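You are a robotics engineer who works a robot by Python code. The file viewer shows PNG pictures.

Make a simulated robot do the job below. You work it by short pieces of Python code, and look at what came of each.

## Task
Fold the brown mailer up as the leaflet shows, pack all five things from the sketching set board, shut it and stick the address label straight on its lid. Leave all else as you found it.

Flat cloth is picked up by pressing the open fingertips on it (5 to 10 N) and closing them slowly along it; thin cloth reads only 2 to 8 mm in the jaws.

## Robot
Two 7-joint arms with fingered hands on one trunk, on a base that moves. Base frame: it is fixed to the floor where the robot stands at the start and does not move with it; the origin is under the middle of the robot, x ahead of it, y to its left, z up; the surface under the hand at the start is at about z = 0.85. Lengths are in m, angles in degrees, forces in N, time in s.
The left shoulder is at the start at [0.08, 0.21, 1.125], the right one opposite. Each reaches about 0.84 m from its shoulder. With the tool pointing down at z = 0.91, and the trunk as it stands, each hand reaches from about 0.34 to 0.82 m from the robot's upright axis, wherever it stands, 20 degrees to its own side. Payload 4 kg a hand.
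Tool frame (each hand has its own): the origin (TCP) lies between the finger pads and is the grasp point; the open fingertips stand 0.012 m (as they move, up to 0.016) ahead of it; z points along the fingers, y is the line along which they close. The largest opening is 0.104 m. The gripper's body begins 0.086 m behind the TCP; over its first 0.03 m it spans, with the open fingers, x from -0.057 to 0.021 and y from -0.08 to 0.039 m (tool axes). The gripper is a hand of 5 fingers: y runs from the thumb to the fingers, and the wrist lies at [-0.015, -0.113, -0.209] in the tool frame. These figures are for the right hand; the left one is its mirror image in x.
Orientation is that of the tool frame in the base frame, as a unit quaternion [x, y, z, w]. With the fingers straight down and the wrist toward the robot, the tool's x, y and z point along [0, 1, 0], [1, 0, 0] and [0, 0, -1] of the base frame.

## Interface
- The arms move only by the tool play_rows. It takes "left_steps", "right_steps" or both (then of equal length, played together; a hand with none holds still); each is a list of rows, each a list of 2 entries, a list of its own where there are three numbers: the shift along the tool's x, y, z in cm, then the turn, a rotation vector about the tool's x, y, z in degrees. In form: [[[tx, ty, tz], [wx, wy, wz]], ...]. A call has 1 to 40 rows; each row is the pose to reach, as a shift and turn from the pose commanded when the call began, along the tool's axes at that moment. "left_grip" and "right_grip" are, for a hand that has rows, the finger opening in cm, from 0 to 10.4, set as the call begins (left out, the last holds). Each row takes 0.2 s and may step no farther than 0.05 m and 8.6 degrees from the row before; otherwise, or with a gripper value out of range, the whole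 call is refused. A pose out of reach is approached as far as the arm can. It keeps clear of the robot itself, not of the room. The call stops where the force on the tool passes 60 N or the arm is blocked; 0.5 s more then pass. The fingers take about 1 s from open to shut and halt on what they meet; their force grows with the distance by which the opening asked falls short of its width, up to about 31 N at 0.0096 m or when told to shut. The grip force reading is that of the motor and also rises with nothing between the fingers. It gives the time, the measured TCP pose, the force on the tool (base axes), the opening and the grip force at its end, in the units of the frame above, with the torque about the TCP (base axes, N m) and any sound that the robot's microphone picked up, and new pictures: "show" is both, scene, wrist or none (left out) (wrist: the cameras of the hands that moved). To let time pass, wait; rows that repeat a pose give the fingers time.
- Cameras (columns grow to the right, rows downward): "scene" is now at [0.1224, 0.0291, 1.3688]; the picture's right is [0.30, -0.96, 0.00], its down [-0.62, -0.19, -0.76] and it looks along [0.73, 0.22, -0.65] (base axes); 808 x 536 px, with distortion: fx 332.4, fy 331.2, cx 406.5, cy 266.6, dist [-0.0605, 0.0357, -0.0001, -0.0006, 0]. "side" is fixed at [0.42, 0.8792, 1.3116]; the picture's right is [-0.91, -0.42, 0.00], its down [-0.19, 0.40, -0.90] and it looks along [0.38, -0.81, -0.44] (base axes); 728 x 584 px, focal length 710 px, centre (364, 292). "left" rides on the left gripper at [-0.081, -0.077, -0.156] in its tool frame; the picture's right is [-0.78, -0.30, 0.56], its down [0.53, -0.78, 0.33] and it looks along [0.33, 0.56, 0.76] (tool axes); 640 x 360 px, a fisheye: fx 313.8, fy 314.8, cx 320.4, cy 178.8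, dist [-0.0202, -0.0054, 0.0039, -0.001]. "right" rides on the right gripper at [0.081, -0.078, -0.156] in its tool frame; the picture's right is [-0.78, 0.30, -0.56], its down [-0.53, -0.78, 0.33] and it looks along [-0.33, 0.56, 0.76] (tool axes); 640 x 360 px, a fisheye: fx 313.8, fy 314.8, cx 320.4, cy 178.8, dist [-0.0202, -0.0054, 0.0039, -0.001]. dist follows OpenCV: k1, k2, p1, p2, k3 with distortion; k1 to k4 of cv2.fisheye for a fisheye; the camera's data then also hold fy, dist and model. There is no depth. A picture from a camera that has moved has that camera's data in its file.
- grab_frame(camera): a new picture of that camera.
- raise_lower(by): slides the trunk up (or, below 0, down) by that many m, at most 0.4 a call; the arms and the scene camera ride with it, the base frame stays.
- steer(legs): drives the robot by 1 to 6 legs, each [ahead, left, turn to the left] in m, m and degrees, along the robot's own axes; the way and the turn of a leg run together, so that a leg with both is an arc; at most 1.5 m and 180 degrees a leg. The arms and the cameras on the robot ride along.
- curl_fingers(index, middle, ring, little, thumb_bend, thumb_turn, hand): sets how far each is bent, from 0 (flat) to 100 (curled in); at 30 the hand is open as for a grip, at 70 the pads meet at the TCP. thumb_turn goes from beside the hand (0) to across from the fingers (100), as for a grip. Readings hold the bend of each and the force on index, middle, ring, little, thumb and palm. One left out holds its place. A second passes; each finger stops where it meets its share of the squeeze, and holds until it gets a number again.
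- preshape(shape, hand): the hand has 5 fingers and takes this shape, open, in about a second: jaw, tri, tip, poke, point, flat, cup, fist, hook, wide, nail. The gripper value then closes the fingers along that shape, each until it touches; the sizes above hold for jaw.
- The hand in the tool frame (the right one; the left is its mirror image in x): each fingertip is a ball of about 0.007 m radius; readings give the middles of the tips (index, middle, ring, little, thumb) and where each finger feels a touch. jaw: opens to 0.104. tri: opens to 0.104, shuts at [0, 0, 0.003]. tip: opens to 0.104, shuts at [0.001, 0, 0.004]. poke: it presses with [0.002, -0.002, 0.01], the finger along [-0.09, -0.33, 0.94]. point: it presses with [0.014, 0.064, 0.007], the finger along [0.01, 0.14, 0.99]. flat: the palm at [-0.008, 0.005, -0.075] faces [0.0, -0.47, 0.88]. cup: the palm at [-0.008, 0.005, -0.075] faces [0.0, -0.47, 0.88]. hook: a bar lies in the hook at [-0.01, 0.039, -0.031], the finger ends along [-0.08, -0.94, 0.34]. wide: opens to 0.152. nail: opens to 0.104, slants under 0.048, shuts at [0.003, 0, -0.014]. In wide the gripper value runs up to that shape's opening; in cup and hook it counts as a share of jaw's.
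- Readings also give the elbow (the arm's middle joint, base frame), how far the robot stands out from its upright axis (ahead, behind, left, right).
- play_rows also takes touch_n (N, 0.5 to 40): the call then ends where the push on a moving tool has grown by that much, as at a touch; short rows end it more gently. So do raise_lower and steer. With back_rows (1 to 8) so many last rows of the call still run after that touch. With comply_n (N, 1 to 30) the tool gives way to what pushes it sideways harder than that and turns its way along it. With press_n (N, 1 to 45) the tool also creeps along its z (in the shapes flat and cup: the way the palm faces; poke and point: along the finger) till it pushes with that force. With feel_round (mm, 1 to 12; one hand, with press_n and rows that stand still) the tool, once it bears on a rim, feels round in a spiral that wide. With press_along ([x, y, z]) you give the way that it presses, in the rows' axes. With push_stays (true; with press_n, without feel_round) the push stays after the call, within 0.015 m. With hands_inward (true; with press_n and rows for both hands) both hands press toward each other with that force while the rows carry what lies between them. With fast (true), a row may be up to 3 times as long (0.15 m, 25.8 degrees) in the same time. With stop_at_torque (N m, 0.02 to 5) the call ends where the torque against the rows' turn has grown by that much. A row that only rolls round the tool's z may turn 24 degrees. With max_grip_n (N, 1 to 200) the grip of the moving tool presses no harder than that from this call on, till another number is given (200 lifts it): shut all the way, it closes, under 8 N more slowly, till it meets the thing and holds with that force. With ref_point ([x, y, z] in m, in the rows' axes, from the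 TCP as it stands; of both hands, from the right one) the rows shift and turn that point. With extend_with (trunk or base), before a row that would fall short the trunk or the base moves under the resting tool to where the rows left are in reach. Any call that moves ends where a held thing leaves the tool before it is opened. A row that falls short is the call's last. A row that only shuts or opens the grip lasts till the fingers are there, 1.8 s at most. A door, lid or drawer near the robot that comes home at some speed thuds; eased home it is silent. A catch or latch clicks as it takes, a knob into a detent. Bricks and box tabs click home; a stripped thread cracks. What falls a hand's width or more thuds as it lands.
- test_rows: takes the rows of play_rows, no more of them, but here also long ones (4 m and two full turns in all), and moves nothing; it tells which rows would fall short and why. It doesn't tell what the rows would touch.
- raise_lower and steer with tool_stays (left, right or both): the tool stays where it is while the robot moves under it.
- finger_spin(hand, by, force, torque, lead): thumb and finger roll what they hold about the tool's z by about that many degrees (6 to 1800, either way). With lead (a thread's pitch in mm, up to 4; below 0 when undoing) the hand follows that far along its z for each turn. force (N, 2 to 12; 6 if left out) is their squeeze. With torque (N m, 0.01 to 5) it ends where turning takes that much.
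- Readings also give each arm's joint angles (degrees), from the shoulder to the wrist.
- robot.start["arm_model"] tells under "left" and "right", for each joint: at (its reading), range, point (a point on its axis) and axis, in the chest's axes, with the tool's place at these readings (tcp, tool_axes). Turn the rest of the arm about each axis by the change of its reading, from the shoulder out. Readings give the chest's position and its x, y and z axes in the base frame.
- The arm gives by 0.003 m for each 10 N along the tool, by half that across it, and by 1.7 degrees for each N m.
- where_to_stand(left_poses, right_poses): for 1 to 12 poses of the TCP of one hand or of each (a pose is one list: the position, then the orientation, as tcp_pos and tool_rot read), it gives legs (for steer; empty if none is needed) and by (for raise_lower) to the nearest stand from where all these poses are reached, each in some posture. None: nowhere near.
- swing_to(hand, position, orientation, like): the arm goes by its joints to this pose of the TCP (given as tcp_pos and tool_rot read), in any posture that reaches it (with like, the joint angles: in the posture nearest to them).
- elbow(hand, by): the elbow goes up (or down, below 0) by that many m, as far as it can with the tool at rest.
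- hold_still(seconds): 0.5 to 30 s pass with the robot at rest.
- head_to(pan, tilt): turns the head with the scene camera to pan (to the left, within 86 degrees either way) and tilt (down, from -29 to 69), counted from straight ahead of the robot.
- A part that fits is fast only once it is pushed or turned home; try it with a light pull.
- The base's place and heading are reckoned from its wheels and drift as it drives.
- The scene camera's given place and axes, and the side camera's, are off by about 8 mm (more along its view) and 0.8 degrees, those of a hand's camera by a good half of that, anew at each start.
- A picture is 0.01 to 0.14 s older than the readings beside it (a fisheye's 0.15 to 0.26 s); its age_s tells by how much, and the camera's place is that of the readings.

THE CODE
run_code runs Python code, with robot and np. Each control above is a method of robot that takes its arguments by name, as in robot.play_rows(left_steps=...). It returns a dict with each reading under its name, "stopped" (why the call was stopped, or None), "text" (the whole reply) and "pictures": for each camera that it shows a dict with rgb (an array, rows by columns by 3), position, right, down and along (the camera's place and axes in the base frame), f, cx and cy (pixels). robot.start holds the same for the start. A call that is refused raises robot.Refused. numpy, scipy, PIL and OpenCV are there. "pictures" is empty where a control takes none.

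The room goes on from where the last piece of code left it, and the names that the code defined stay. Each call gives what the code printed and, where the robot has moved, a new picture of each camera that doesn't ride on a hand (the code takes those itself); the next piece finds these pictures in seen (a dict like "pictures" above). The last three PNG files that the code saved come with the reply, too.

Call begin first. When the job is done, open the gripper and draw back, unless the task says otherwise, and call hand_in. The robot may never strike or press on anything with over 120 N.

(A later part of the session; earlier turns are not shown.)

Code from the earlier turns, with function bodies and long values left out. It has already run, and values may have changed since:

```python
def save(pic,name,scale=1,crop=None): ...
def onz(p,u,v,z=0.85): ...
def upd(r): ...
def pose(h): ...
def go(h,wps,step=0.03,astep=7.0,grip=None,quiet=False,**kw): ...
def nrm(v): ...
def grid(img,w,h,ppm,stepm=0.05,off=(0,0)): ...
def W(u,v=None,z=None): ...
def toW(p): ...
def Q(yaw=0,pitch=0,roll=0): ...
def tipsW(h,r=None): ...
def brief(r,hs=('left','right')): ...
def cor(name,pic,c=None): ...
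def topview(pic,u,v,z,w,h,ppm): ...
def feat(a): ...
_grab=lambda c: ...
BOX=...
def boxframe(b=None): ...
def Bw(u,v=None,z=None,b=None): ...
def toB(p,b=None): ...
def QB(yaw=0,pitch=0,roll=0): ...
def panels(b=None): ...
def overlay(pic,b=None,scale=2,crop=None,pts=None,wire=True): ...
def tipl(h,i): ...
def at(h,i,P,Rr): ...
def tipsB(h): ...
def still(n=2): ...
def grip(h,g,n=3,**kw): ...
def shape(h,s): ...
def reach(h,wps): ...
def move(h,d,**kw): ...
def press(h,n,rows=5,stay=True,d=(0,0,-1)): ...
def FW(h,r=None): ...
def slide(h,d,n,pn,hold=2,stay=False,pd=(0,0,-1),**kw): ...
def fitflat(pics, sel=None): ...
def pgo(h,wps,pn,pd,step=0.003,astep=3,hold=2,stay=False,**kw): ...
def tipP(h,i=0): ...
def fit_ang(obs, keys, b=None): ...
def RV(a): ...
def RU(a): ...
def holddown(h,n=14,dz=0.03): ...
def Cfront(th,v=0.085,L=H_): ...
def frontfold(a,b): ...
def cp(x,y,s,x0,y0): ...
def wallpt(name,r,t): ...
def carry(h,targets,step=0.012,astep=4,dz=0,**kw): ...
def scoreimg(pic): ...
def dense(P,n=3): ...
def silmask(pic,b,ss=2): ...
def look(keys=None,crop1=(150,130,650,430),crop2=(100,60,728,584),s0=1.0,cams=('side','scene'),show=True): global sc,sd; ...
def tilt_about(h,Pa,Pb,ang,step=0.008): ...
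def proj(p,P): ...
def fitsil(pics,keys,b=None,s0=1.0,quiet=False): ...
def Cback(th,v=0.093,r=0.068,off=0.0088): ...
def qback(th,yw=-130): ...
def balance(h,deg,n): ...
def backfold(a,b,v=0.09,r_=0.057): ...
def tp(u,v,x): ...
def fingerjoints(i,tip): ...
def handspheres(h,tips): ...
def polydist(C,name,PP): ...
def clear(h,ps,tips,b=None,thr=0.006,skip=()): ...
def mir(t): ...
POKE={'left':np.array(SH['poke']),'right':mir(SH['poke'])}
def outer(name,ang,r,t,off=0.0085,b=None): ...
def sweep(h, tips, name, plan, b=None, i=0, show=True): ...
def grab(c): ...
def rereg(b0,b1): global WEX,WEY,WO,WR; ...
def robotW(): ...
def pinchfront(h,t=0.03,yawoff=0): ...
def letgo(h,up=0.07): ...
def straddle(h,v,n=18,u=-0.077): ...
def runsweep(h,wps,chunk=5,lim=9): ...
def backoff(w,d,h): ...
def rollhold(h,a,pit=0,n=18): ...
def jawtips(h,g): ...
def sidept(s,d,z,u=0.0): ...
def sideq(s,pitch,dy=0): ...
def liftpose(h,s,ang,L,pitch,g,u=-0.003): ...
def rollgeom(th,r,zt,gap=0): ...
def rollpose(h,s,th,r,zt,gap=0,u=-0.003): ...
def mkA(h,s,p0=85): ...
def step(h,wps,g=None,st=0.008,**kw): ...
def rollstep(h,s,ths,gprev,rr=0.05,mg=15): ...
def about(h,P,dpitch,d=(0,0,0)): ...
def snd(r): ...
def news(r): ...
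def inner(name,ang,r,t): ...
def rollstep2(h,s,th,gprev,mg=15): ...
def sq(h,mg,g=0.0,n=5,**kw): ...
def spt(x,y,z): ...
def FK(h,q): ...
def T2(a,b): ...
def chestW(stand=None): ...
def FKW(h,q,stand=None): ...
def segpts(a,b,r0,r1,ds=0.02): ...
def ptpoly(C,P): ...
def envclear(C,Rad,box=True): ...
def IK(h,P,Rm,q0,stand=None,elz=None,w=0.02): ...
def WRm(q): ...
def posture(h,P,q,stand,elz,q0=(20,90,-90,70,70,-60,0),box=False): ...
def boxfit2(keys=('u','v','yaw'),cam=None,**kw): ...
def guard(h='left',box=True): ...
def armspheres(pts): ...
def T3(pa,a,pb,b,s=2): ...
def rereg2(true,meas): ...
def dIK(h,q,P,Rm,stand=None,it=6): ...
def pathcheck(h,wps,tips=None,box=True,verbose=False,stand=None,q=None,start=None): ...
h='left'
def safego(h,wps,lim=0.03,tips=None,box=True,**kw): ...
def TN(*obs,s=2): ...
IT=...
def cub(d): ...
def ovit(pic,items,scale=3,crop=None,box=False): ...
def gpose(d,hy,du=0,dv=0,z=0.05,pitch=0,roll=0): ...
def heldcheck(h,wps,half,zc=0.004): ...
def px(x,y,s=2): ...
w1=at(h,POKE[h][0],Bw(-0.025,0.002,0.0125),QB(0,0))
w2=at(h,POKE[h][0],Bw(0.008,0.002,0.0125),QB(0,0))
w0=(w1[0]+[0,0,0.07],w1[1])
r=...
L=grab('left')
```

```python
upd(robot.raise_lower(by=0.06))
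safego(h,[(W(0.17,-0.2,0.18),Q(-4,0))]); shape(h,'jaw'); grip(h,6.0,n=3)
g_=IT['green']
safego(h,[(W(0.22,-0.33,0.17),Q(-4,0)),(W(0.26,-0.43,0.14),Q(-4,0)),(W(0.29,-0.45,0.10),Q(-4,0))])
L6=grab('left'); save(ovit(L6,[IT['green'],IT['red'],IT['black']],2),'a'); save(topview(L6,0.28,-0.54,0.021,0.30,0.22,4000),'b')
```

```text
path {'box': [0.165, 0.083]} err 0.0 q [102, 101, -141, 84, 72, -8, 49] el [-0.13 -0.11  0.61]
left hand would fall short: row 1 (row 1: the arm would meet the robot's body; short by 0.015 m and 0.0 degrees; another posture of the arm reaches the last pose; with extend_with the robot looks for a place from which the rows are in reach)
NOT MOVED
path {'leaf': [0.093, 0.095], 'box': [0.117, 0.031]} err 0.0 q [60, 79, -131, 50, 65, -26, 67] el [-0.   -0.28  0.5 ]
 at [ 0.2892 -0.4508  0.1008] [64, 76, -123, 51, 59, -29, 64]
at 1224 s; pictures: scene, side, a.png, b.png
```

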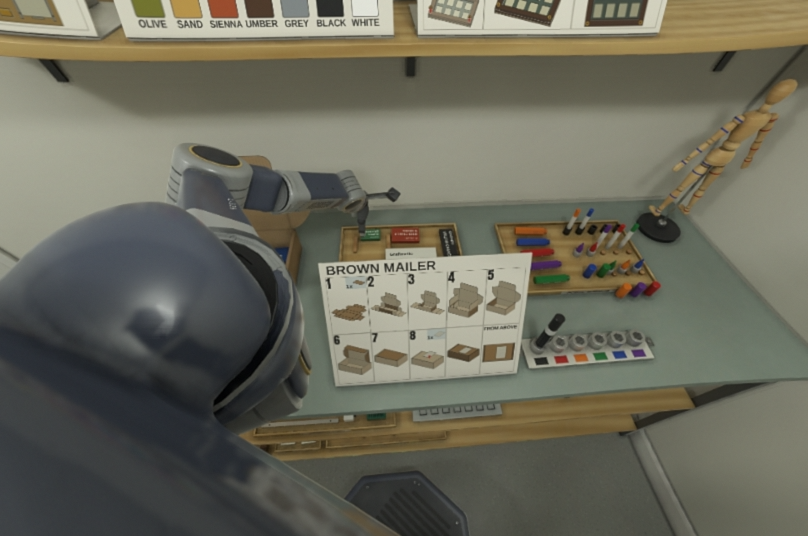

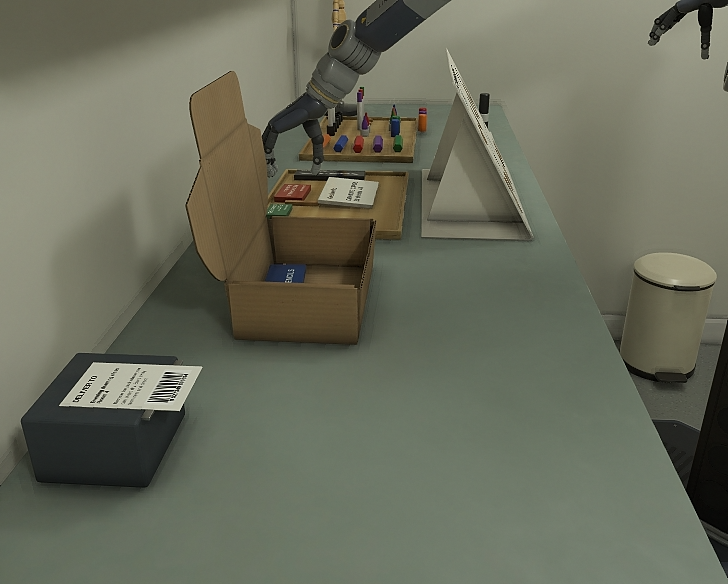

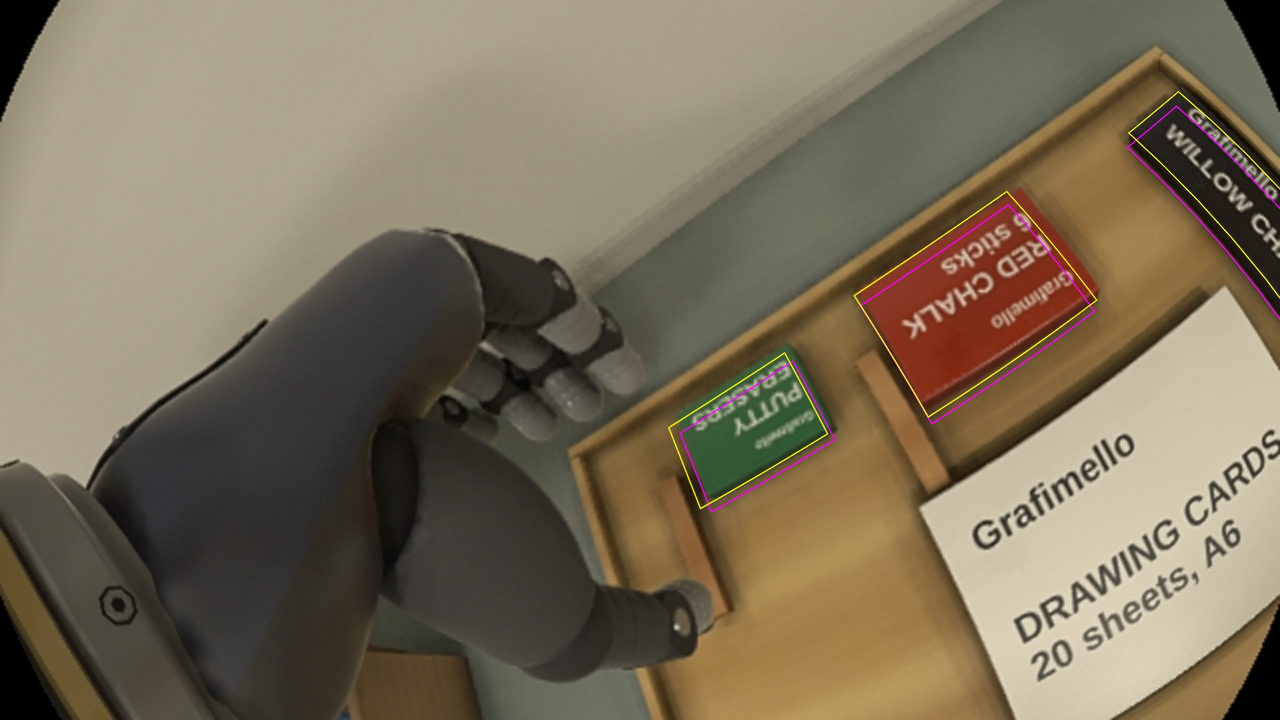

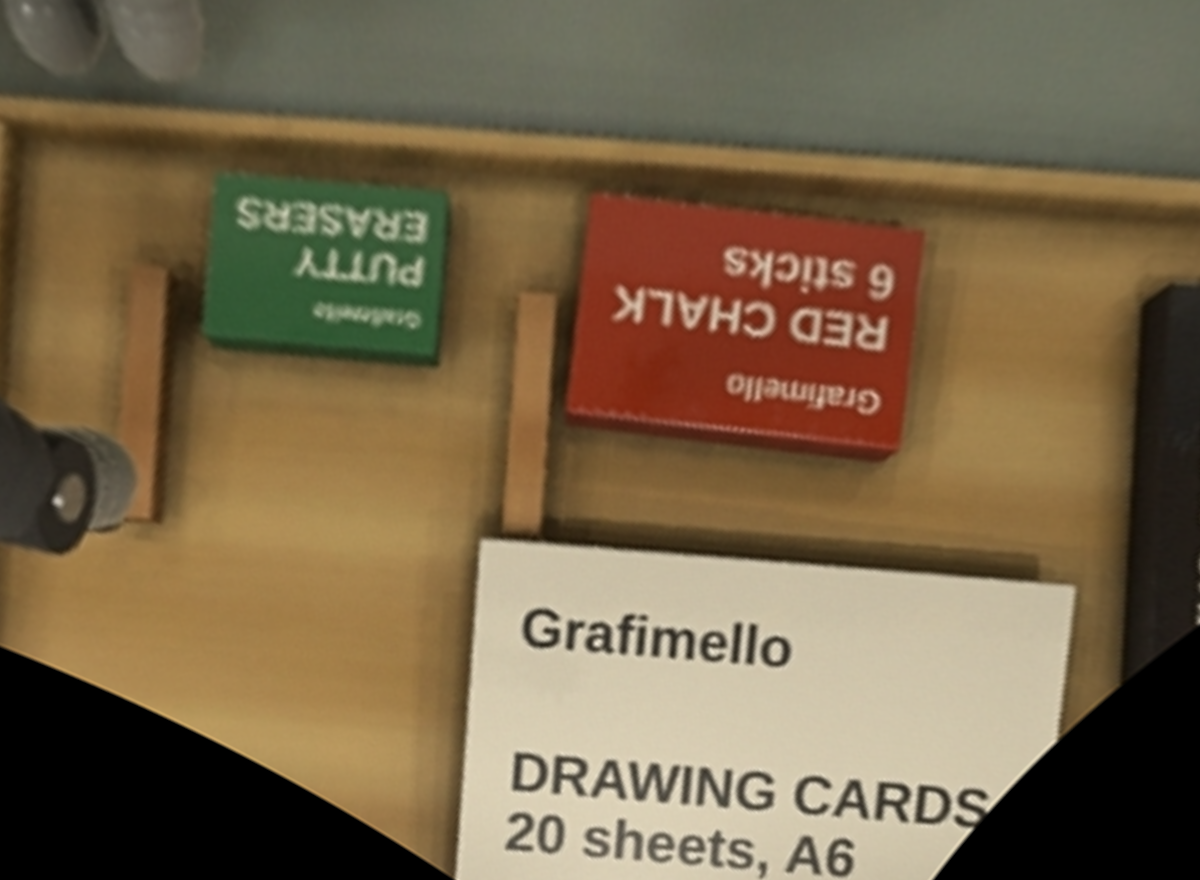

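```python
_safego=safego
def safego(h,wps,**kw):
    r=_safego(h,wps,**kw)
    if r is None: raise RuntimeError('path refused')
    return r
IT['green'].update(u=0.3243,v=-0.472,yaw=-4.6,a=0.040,b=0.0585); IT['red'].update(u=0.3098,v=-0.5765,yaw=-6.2,a=0.0547,b=0.083)
g_=IT['green']; yf=tipl(h,1)[1]; print(yf)
du=g_['a']/2+0.0082-yf
upd(robot.raise_lower(by=-0.03)); print(guard(),chestW()[0])
safego(h,[gpose(g_,0,du,-0.003,0.045)])
r=go(h,[gpose(g_,0,du,-0.003,0.021)],step=0.003,touch_n=2.0); print(tipsW(h),r['left_touch'],guard())
L=grab('left'); save(ovit(L,[g_],2),'a')
```

```text
0.0373
{'leaf': (np.float64(0.07), np.float64(0.111)), 'box': (np.float64(0.112), np.float64(0.077))} [-0.4954 -0.4448  0.5125]
path {'leaf': [0.058, 0.12], 'wall': [0.182, 0.092], 'box': [0.11, 0.085]} err 0.0 q [54, 70, -120, 33, 71, -26, 50] el [-0.01 -0.31  0.42]
 at [ 0.3142 -0.4767  0.0446] [54, 70, -120, 35, 68, -27, 52]  
t=1228.7 stop=stopped in row 8 (left hand): the force on the tool changed by as much as was asked; the commanded pose now lies on the row's line, as far along as the tool got
 left: tcpW=[ 0.315  -0.4722  0.025 ] F=[-0.1 -0.4 -0.1] w=0.0593 ff=[0.0, 0.1, 0.0, 0.0, 0.0, 0.1] q=[52, 67, -118, 29, 70, -25, 47] elW=[-0.01 -0.32  0.4 ]
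Traceback (most recent call last):
  File "code147", line 11, in <module>
    r=go(h,[gpose(g_,0,du,-0.003,0.021)],step=0.003,touch_n=2.0); print(tipsW(h),r['left_touch'],guard())
                                                                                 ~^^^^^^^^^^^^^^
KeyError: 'left_touch'
at 1229 s; pictures: scene, side
```

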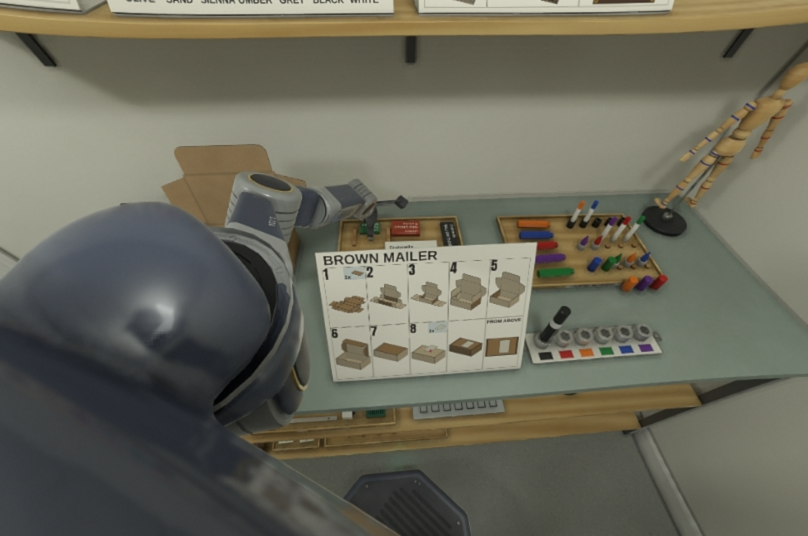

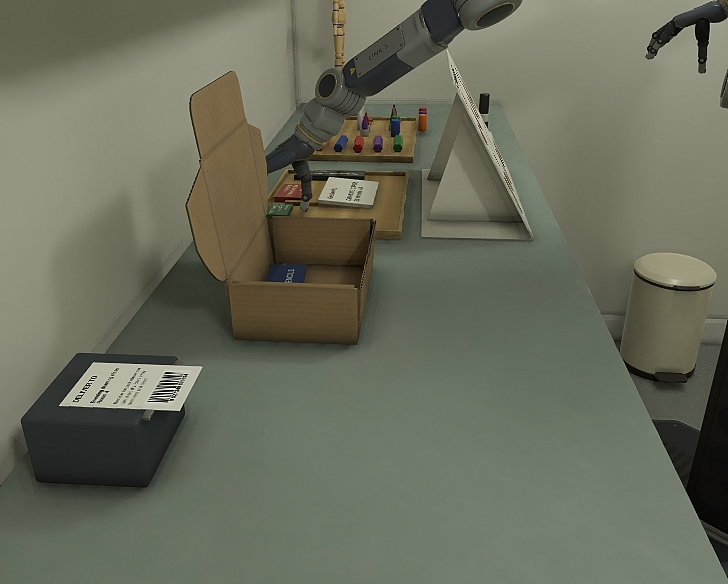

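```python
print(tipsW(h)); La=grab('left')
r=go(h,[gpose(g_,0,du-0.014,-0.003,0.0245)],step=0.003,touch_n=4.0); print(tipsW(h)[:2])
r=move(h,[0,0,-0.008],step=0.002,touch_n=2.0); print(tipsW(h),r.get('left_touch'),guard())
L=grab('left'); save(ovit(La,[g_],2),'a'); save(ovit(L,[g_],2),'b')
```

```text
[[ 0.351  -0.4815  0.0226]
 [ 0.3531 -0.464   0.0211]
 [ 0.3549 -0.4485  0.0238]
 [ 0.3577 -0.4328  0.0368]
 [ 0.2776 -0.4697  0.0218]]
t=1230.1 stop=None
 left: tcpW=[ 0.3015 -0.4729  0.0235] F=[-0.5  0.4  0.3] w=0.0594 ff=[0.0, 0.1, 0.0, 0.0, 0.0, 0.0] q=[55, 68, -120, 35, 64, -26, 56] elW=[-0.01 -0.31  0.41]
[[ 0.3376 -0.482   0.0209]
 [ 0.3396 -0.4645  0.0193]]
t=1231.4 stop=stopped in row 4 (left hand): the force on the tool changed by as much as was asked; the commanded pose now lies on the row's line, as far along as the tool got
 left: tcpW=[ 0.3022 -0.4728  0.0191] F=[-0.2  0.3  0.2] w=0.0591 ff=[0.0, 0.8, 0.0, 0.1, 0.0, 0.0] q=[55, 67, -120, 34, 64, -25, 55] elW=[-0.01 -0.31  0.41]
[[ 0.3383 -0.4819  0.0166]
 [ 0.3403 -0.4644  0.015 ]
 [ 0.342  -0.4488  0.0175]
 [ 0.3448 -0.4331  0.0303]
 [ 0.2649 -0.4705  0.016 ]] [None, [0.0078, 0.0364, 0.0117], None, None, None] {'leaf': (np.float64(0.039), np.float64(0.131)), 'wall': (np.float64(0.197), np.float64(0.105)), 'box': (np.float64(0.118), np.float64(0.103))}
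at 1231 s; pictures: scene, side, a.png, b.png
```

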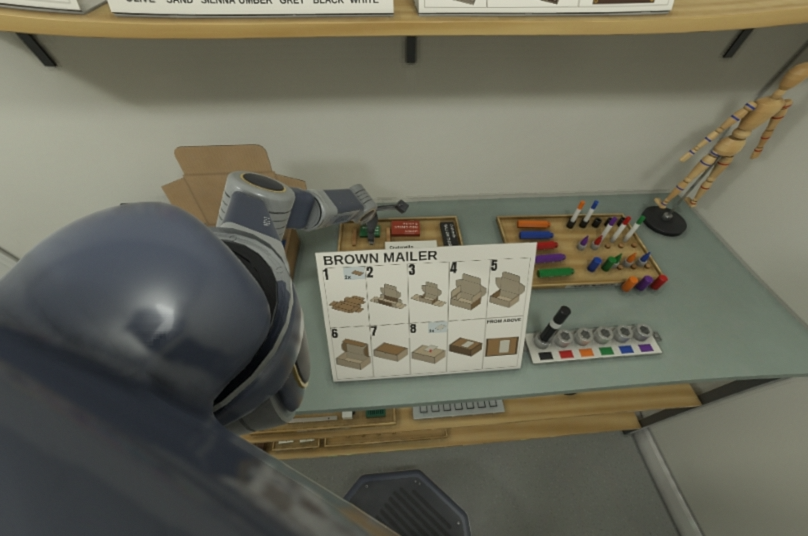

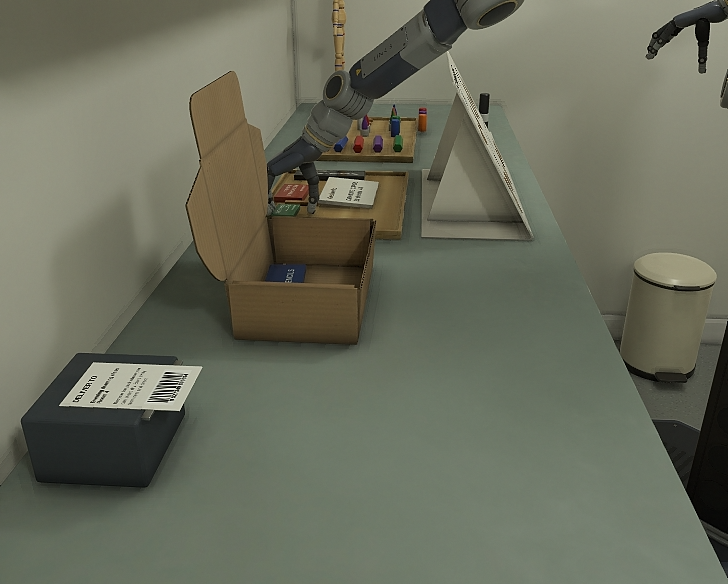

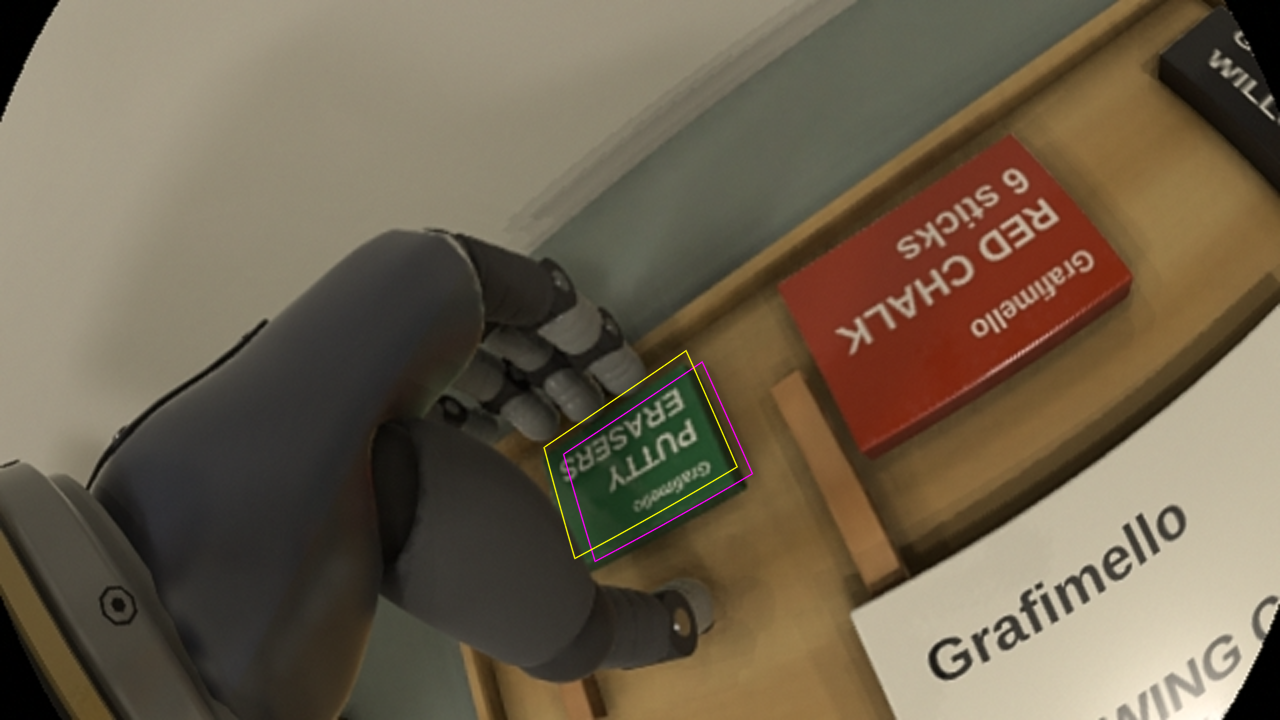

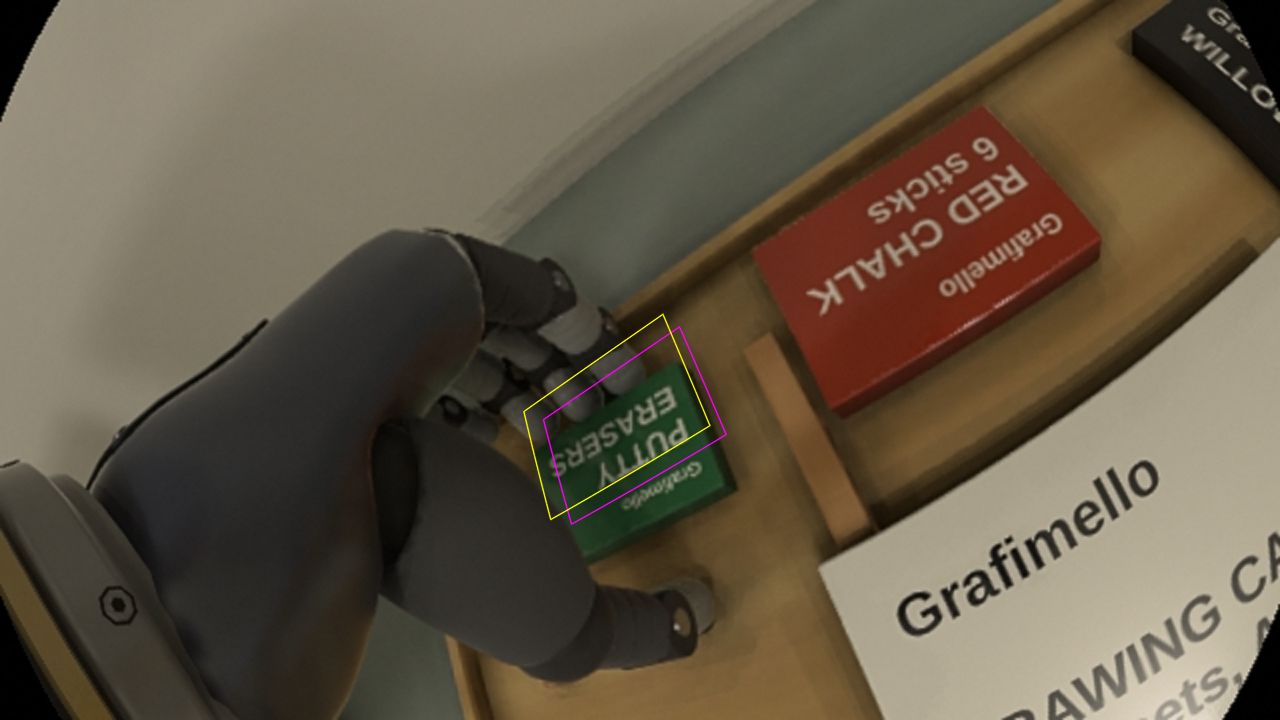

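```python
move(h,[0,0,0.0008],quiet=True)
r=sq(h,10,g=2.0,n=8); print(r.get('left_touch'))
r=move(h,[0,0,0.03],step=0.006); upd(robot.raise_lower(by=0.04))
def tobox(u,v,half,z=0.14):
    wps=[(W(0.25,-0.42,0.13),Q(-4,0)),(W(0.22,-0.33,0.145),Q(-4,0)),(Bw(u,min(v,-0.05),z),QB(0,0)),(Bw(u,v,z),QB(0,0))]
    assert heldcheck(h,wps,half)>0.02
    safego(h,wps,lim=0.015)
for u in (-0.018,-0.022,-0.026): print(u,clear(h,(Bw(u,0.04,0.014),QB(0,0)),jawtips(h,4.8),thr=0.012))
tobox(-0.02,0.04,(0.03,0.02))
L=grab('left'); b_=dict(BOX); fitsil([L],['u','v','yaw'],b_,s0=0.7); save(overlay(L,scale=2),'a')
```

```text
10 0.0365 0.0531 [5.3, 2.3, 1.8, 0.0, 9.6, 0.0] [-0.14 -0.1   0.36] None
[[-0.0058, 0.0205, 0.0035], [0.0108, 0.0181, 0.0042], [0.0276, 0.0188, 0.0016], None, [-0.0004, -0.0216, 0.0036]]
t=1235.5 stop=None
 left: tcpW=[ 0.3011 -0.4725  0.0504] F=[0.4 0.  0.1] w=0.0365 ff=[5.3, 2.5, 1.5, 0.0, 9.2, 0.0] q=[58, 72, -119, 42, 62, -29, 58] elW=[-0.01 -0.29  0.43]
-0.018 ['base/index3:2', 'table/index3:4']
-0.022 ['base/index3:2', 'table/index3:4']
-0.026 ['base/index3:2', 'front/thumb1:11', 'table/index3:4']
held {'box': np.float64(0.054)}
path {'leaf': [0.078, 0.08], 'box': [0.124, 0.04]} err 0.0002 q [106, 79, -122, 47, 128, -26, -35] el [-0.15 -0.1   0.51]
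 at [ 0.2199 -0.0854  0.142 ] [107, 78, -118, 47, 123, -27, -33]  
sil {'u': 0.2376, 'v': -0.1263, 'yaw': -4.3}
at 1242 s; pictures: scene, side, a.png
```

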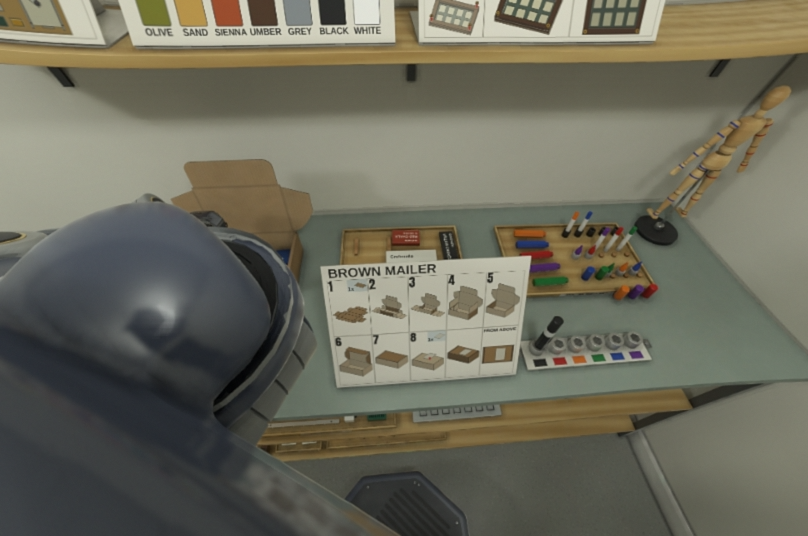

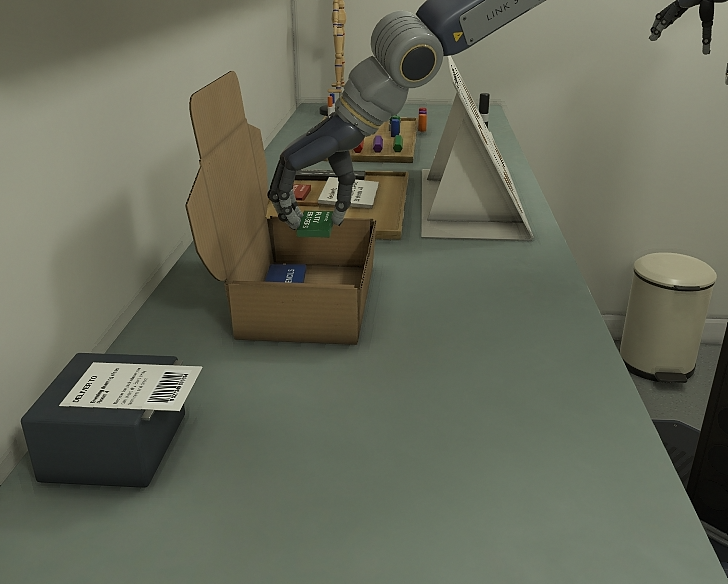

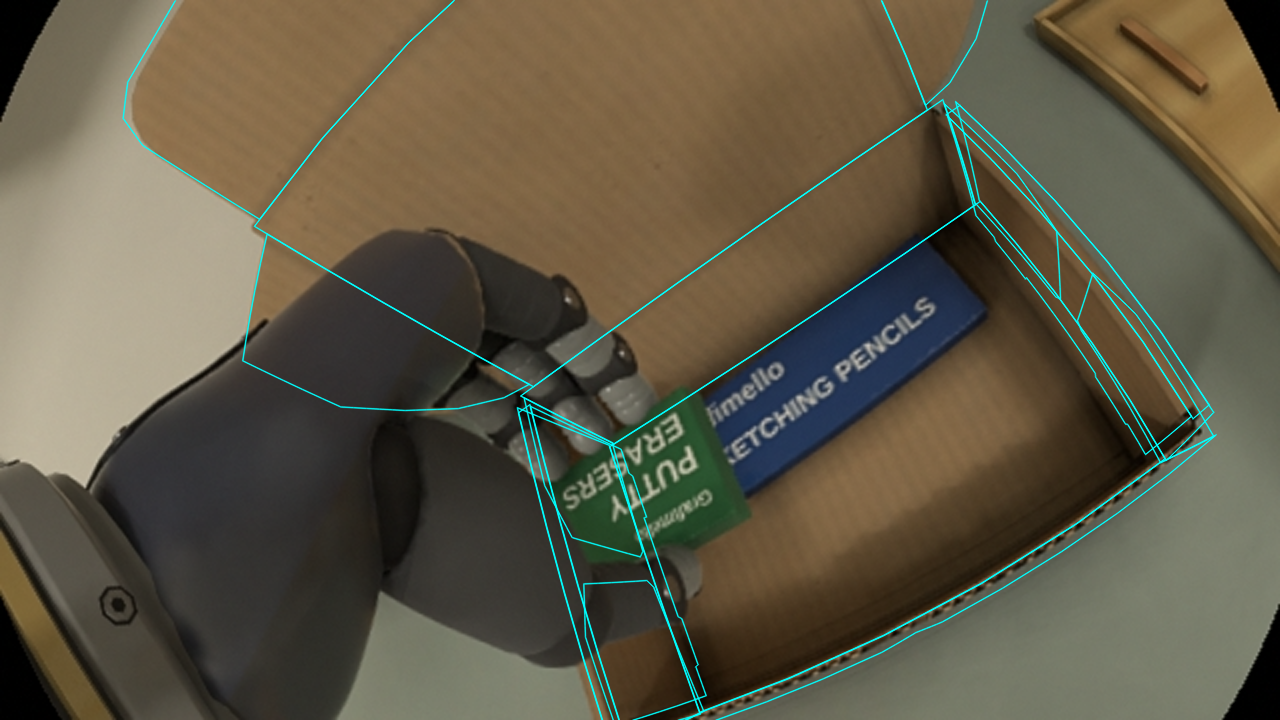

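```python
BOX.update(u=0.2362,v=-0.1278,yaw=-4.4)
def place(u,v,gopen,z=0.028,dz=-0.06):
    go(h,[(Bw(u,v,0.125),QB(0,0))],step=0.015,quiet=True)
    upd(robot.raise_lower(by=dz))
    r=safego(h,[(Bw(u,v,z),QB(0,0))],lim=0.0,step=0.008,touch_n=3)
    assert not r['stopped']
    r=move(h,[0,0,-0.022],step=0.003,touch_n=2.0); print(tipsB(h)[[1,4]],r.get('left_touch'))
    return r
r=place(-0.024,0.04,4.6); L=grab('left'); save(overlay(L,scale=2),'a')
```

```text
path {'box': [0.065, 0.017]} err 0.0 q [104, 70, -117, 38, 127, -26, -43] el [-0.15 -0.11  0.4 ]
 at [ 0.2164 -0.0848  0.028 ] [104, 70, -116, 38, 125, -26, -42]  
t=1247.3 stop=stopped in row 5 (left hand): the force on the tool changed by as much as was asked; the commanded pose now lies on the row's line, as far along as the tool got
 left: tcpW=[ 0.2161 -0.0848  0.0195] F=[-0.4 -0.   0.4] w=0.0364 ff=[5.4, 4.3, 0.8, 0.0, 9.5, 0.1] q=[104, 68, -114, 36, 125, -26, -44] elW=[-0.15 -0.11  0.39]
[[ 0.0003  0.0524  0.0146]
 [-0.051   0.0407  0.0154]] [[-0.0061, 0.0202, 0.0052], [0.0113, 0.0226, 0.0037], [0.0268, 0.0191, 0.0047], None, [0.0, -0.0218, 0.0029]]
at 1247 s; pictures: scene, side, a.png
```

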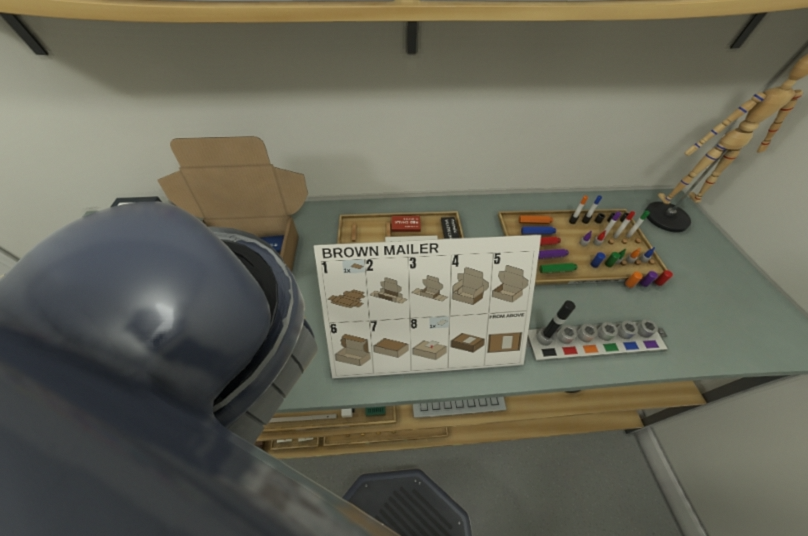

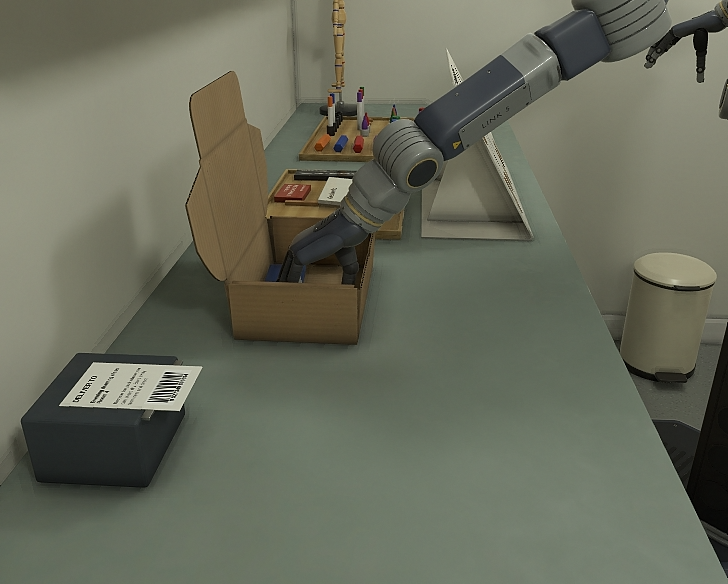

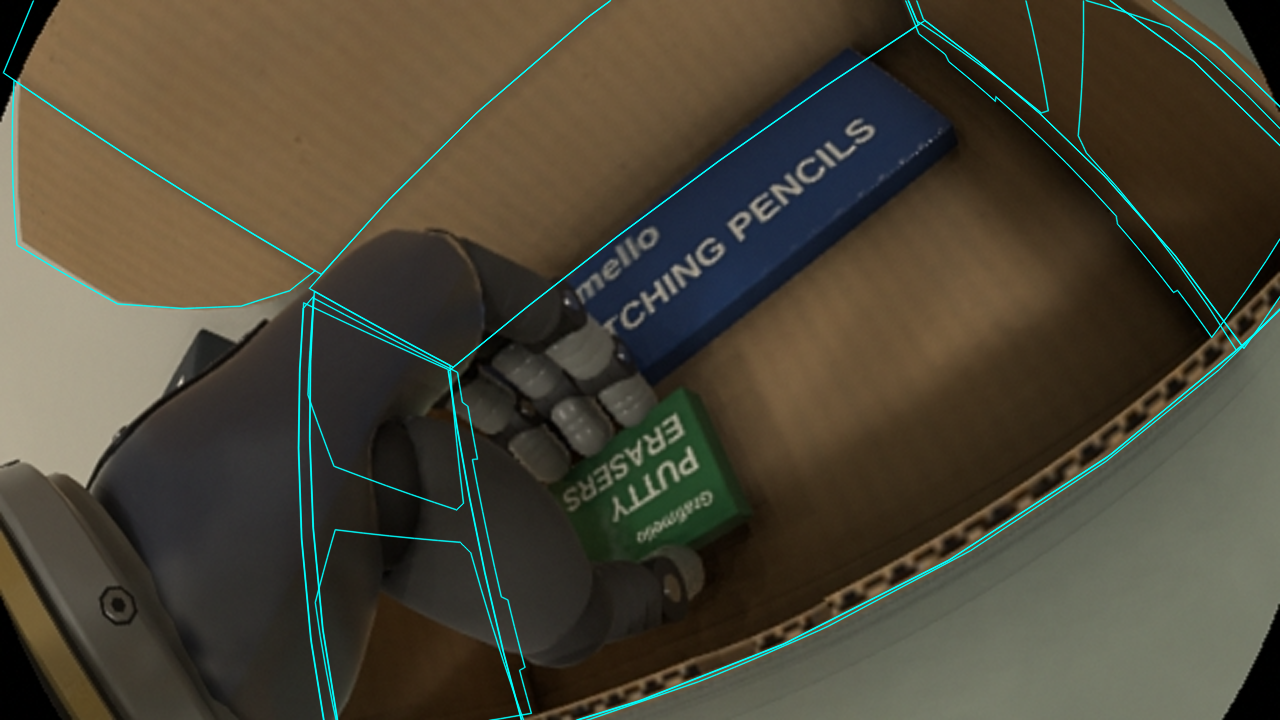

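```python
move(h,[-0.003,0,0.0005],quiet=True); r=move(h,[0,0,-0.007],step=0.002,touch_n=2.0); print(tipsB(h)[[1,4]])
r=grip(h,4.5,n=4); print(r.get('heard'),r['left_finger forces'])
move(h,[0,0,0.025],step=0.005,quiet=True); upd(robot.raise_lower(by=0.06))
safego(h,[(Bw(-0.015,0.0,0.135),QB(0,0))],lim=0.005,step=0.015)
L=grab('left'); b_=dict(BOX); fitsil([L],['u','v','yaw'],b_,s0=0.7); save(overlay(L,scale=2),'a')
rd=IT['red']; grip(h,6.8,n=3)
safego(h,[(W(0.23,-0.33,0.145),Q(-4,0)),(W(0.28,-0.47,0.12),Q(-5,0)),gpose(rd,0,0,0,0.10)],lim=0.025)
L7=grab('left'); save(ovit(L7,[IT['red'],IT['black']],2),'b')
```

```text
t=1249.2 stop=stopped in row 4 (left hand): the force on the tool changed by as much as was asked; the commanded pose now lies on the row's line, as far along as the tool got
 left: tcpW=[ 0.2139 -0.0856  0.018 ] F=[ 0.7 -0.2  1.3] w=0.0364 ff=[5.5, 3.5, 1.6, 0.0, 9.5, 0.1] q=[104, 68, -114, 36, 125, -26, -44] elW=[-0.15 -0.12  0.39]
[[-0.001   0.0516  0.0134]
 [-0.0532  0.0398  0.0138]]
None [0.1, 0.5, 0.0, 0.0, 0.0, 0.1]
path {'box': [0.148, 0.038]} err 0.0 q [104, 81, -126, 54, 121, -20, -22] el [-0.14 -0.1   0.52]
 at [ 0.2224 -0.1279  0.1381] [104, 81, -126, 54, 120, -20, -21]  
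sil {'u': 0.2369, 'v': -0.1313, 'yaw': -3.9}
path {'leaf': [0.087, 0.089], 'wall': [0.18, 0.089], 'box': [0.129, 0.02]} err 0.0001 q [38, 70, -116, 24, 73, -32, 52] el [-0.01 -0.39  0.46]
NOT MOVED
Traceback (most recent call last):
  File "code151", line 7, in <module>
    safego(h,[(W(0.23,-0.33,0.145),Q(-4,0)),(W(0.28,-0.47,0.12),Q(-5,0)),gpose(rd,0,0,0,0.10)],lim=0.025)
    ~~~~~~^^^^^^^^^^^^^^^^^^^^^^^^^^^^^^^^^^^^^^^^^^^^^^^^^^^^^^^^^^^^^^^^^^^^^^^^^^^^^^^^^^^^^^^^^^^^^^^
  File "code147", line 4, in safego
    if r is None: raise RuntimeError('path refused')
                  ^^^^^^^^^^^^^^^^^^^^^^^^^^^^^^^^^^
RuntimeError: path refused
at 1256 s; pictures: scene, side, a.png
```

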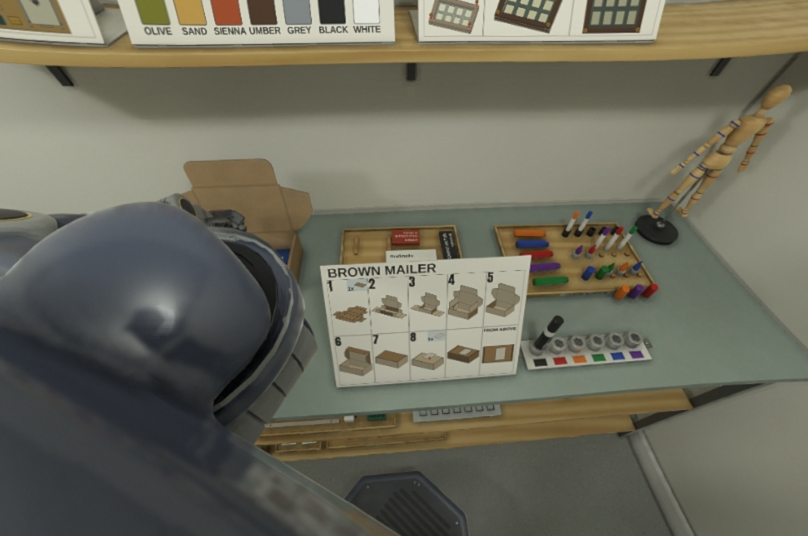

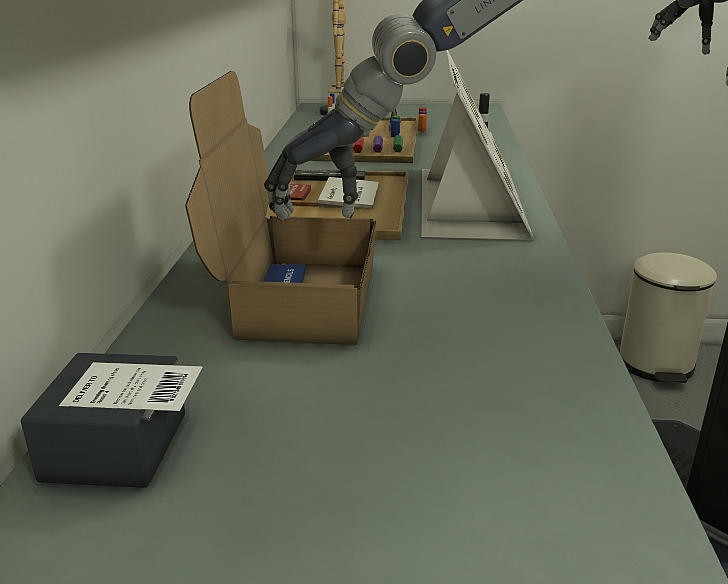

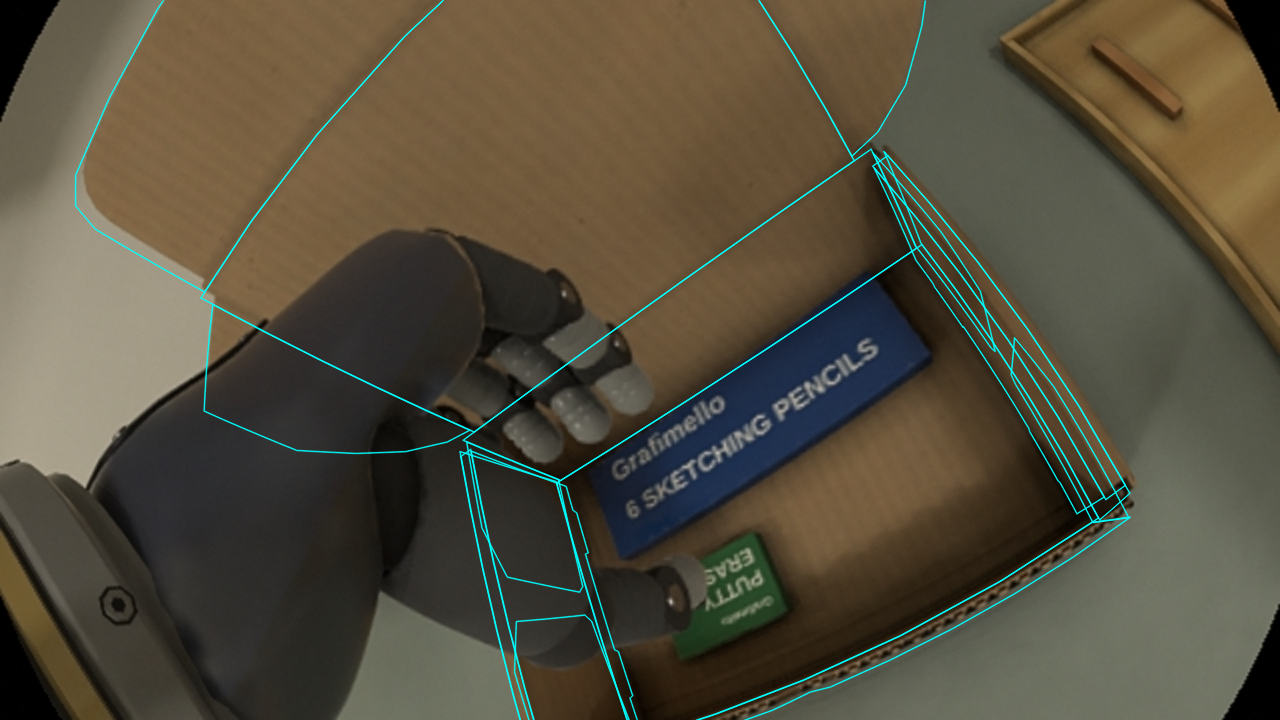

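```python
safego(h,[(W(0.215,-0.35,0.145),Q(-4,0)),(W(0.27,-0.47,0.12),Q(-5,0)),gpose(rd,0,-0.005,0,0.10)],lim=0.025)
L7=grab('left'); save(ovit(L7,[IT['red'],IT['black']],2),'a'); save(topview(L7,0.27,-0.62,0.019,0.30,0.22,4000),'b')
yf=tipl(h,1)[1]; du=rd['a']/2+0.008-yf
for dz in (0,-0.02,-0.04):
    st=list(chestW()[0][:2])+[robotW()[2],chestW()[0][2]+dz]; s0=pose(h); print(dz); pathcheck(h,[gpose(rd,0,du,0,0.02),gpose(rd,0,du-0.012,0,0.02)],stand=st,start=(s0[0]+[0,0,dz],s0[1]))
```

```text
path {'leaf': [0.073, 0.075], 'wall': [0.185, 0.094], 'box': [0.143, 0.04]} err 0.0004 q [40, 70, -114, 27, 68, -33, 54] el [-0.01 -0.38  0.46]
 at [ 0.3056 -0.575   0.0995] [42, 70, -112, 30, 64, -34, 57]  
0
path {'leaf': [0.025, 0.126], 'wall': [0.185, 0.094]} err 0.0119 q [29, 58, -105, 5, 73, -24, 41] el [-0.04 -0.42  0.4 ]
-0.02
path {'leaf': [0.023, 0.126], 'wall': [0.186, 0.094]} err 0.0009 q [34, 61, -110, 15, 68, -27, 50] el [-0.03 -0.4   0.39]
-0.04
path {'leaf': [0.027, 0.126], 'wall': [0.186, 0.095]} err 0.0 q [38, 65, -112, 23, 64, -30, 55] el [-0.02 -0.39  0.39]
at 1261 s; pictures: scene, side, a.png, b.png
```

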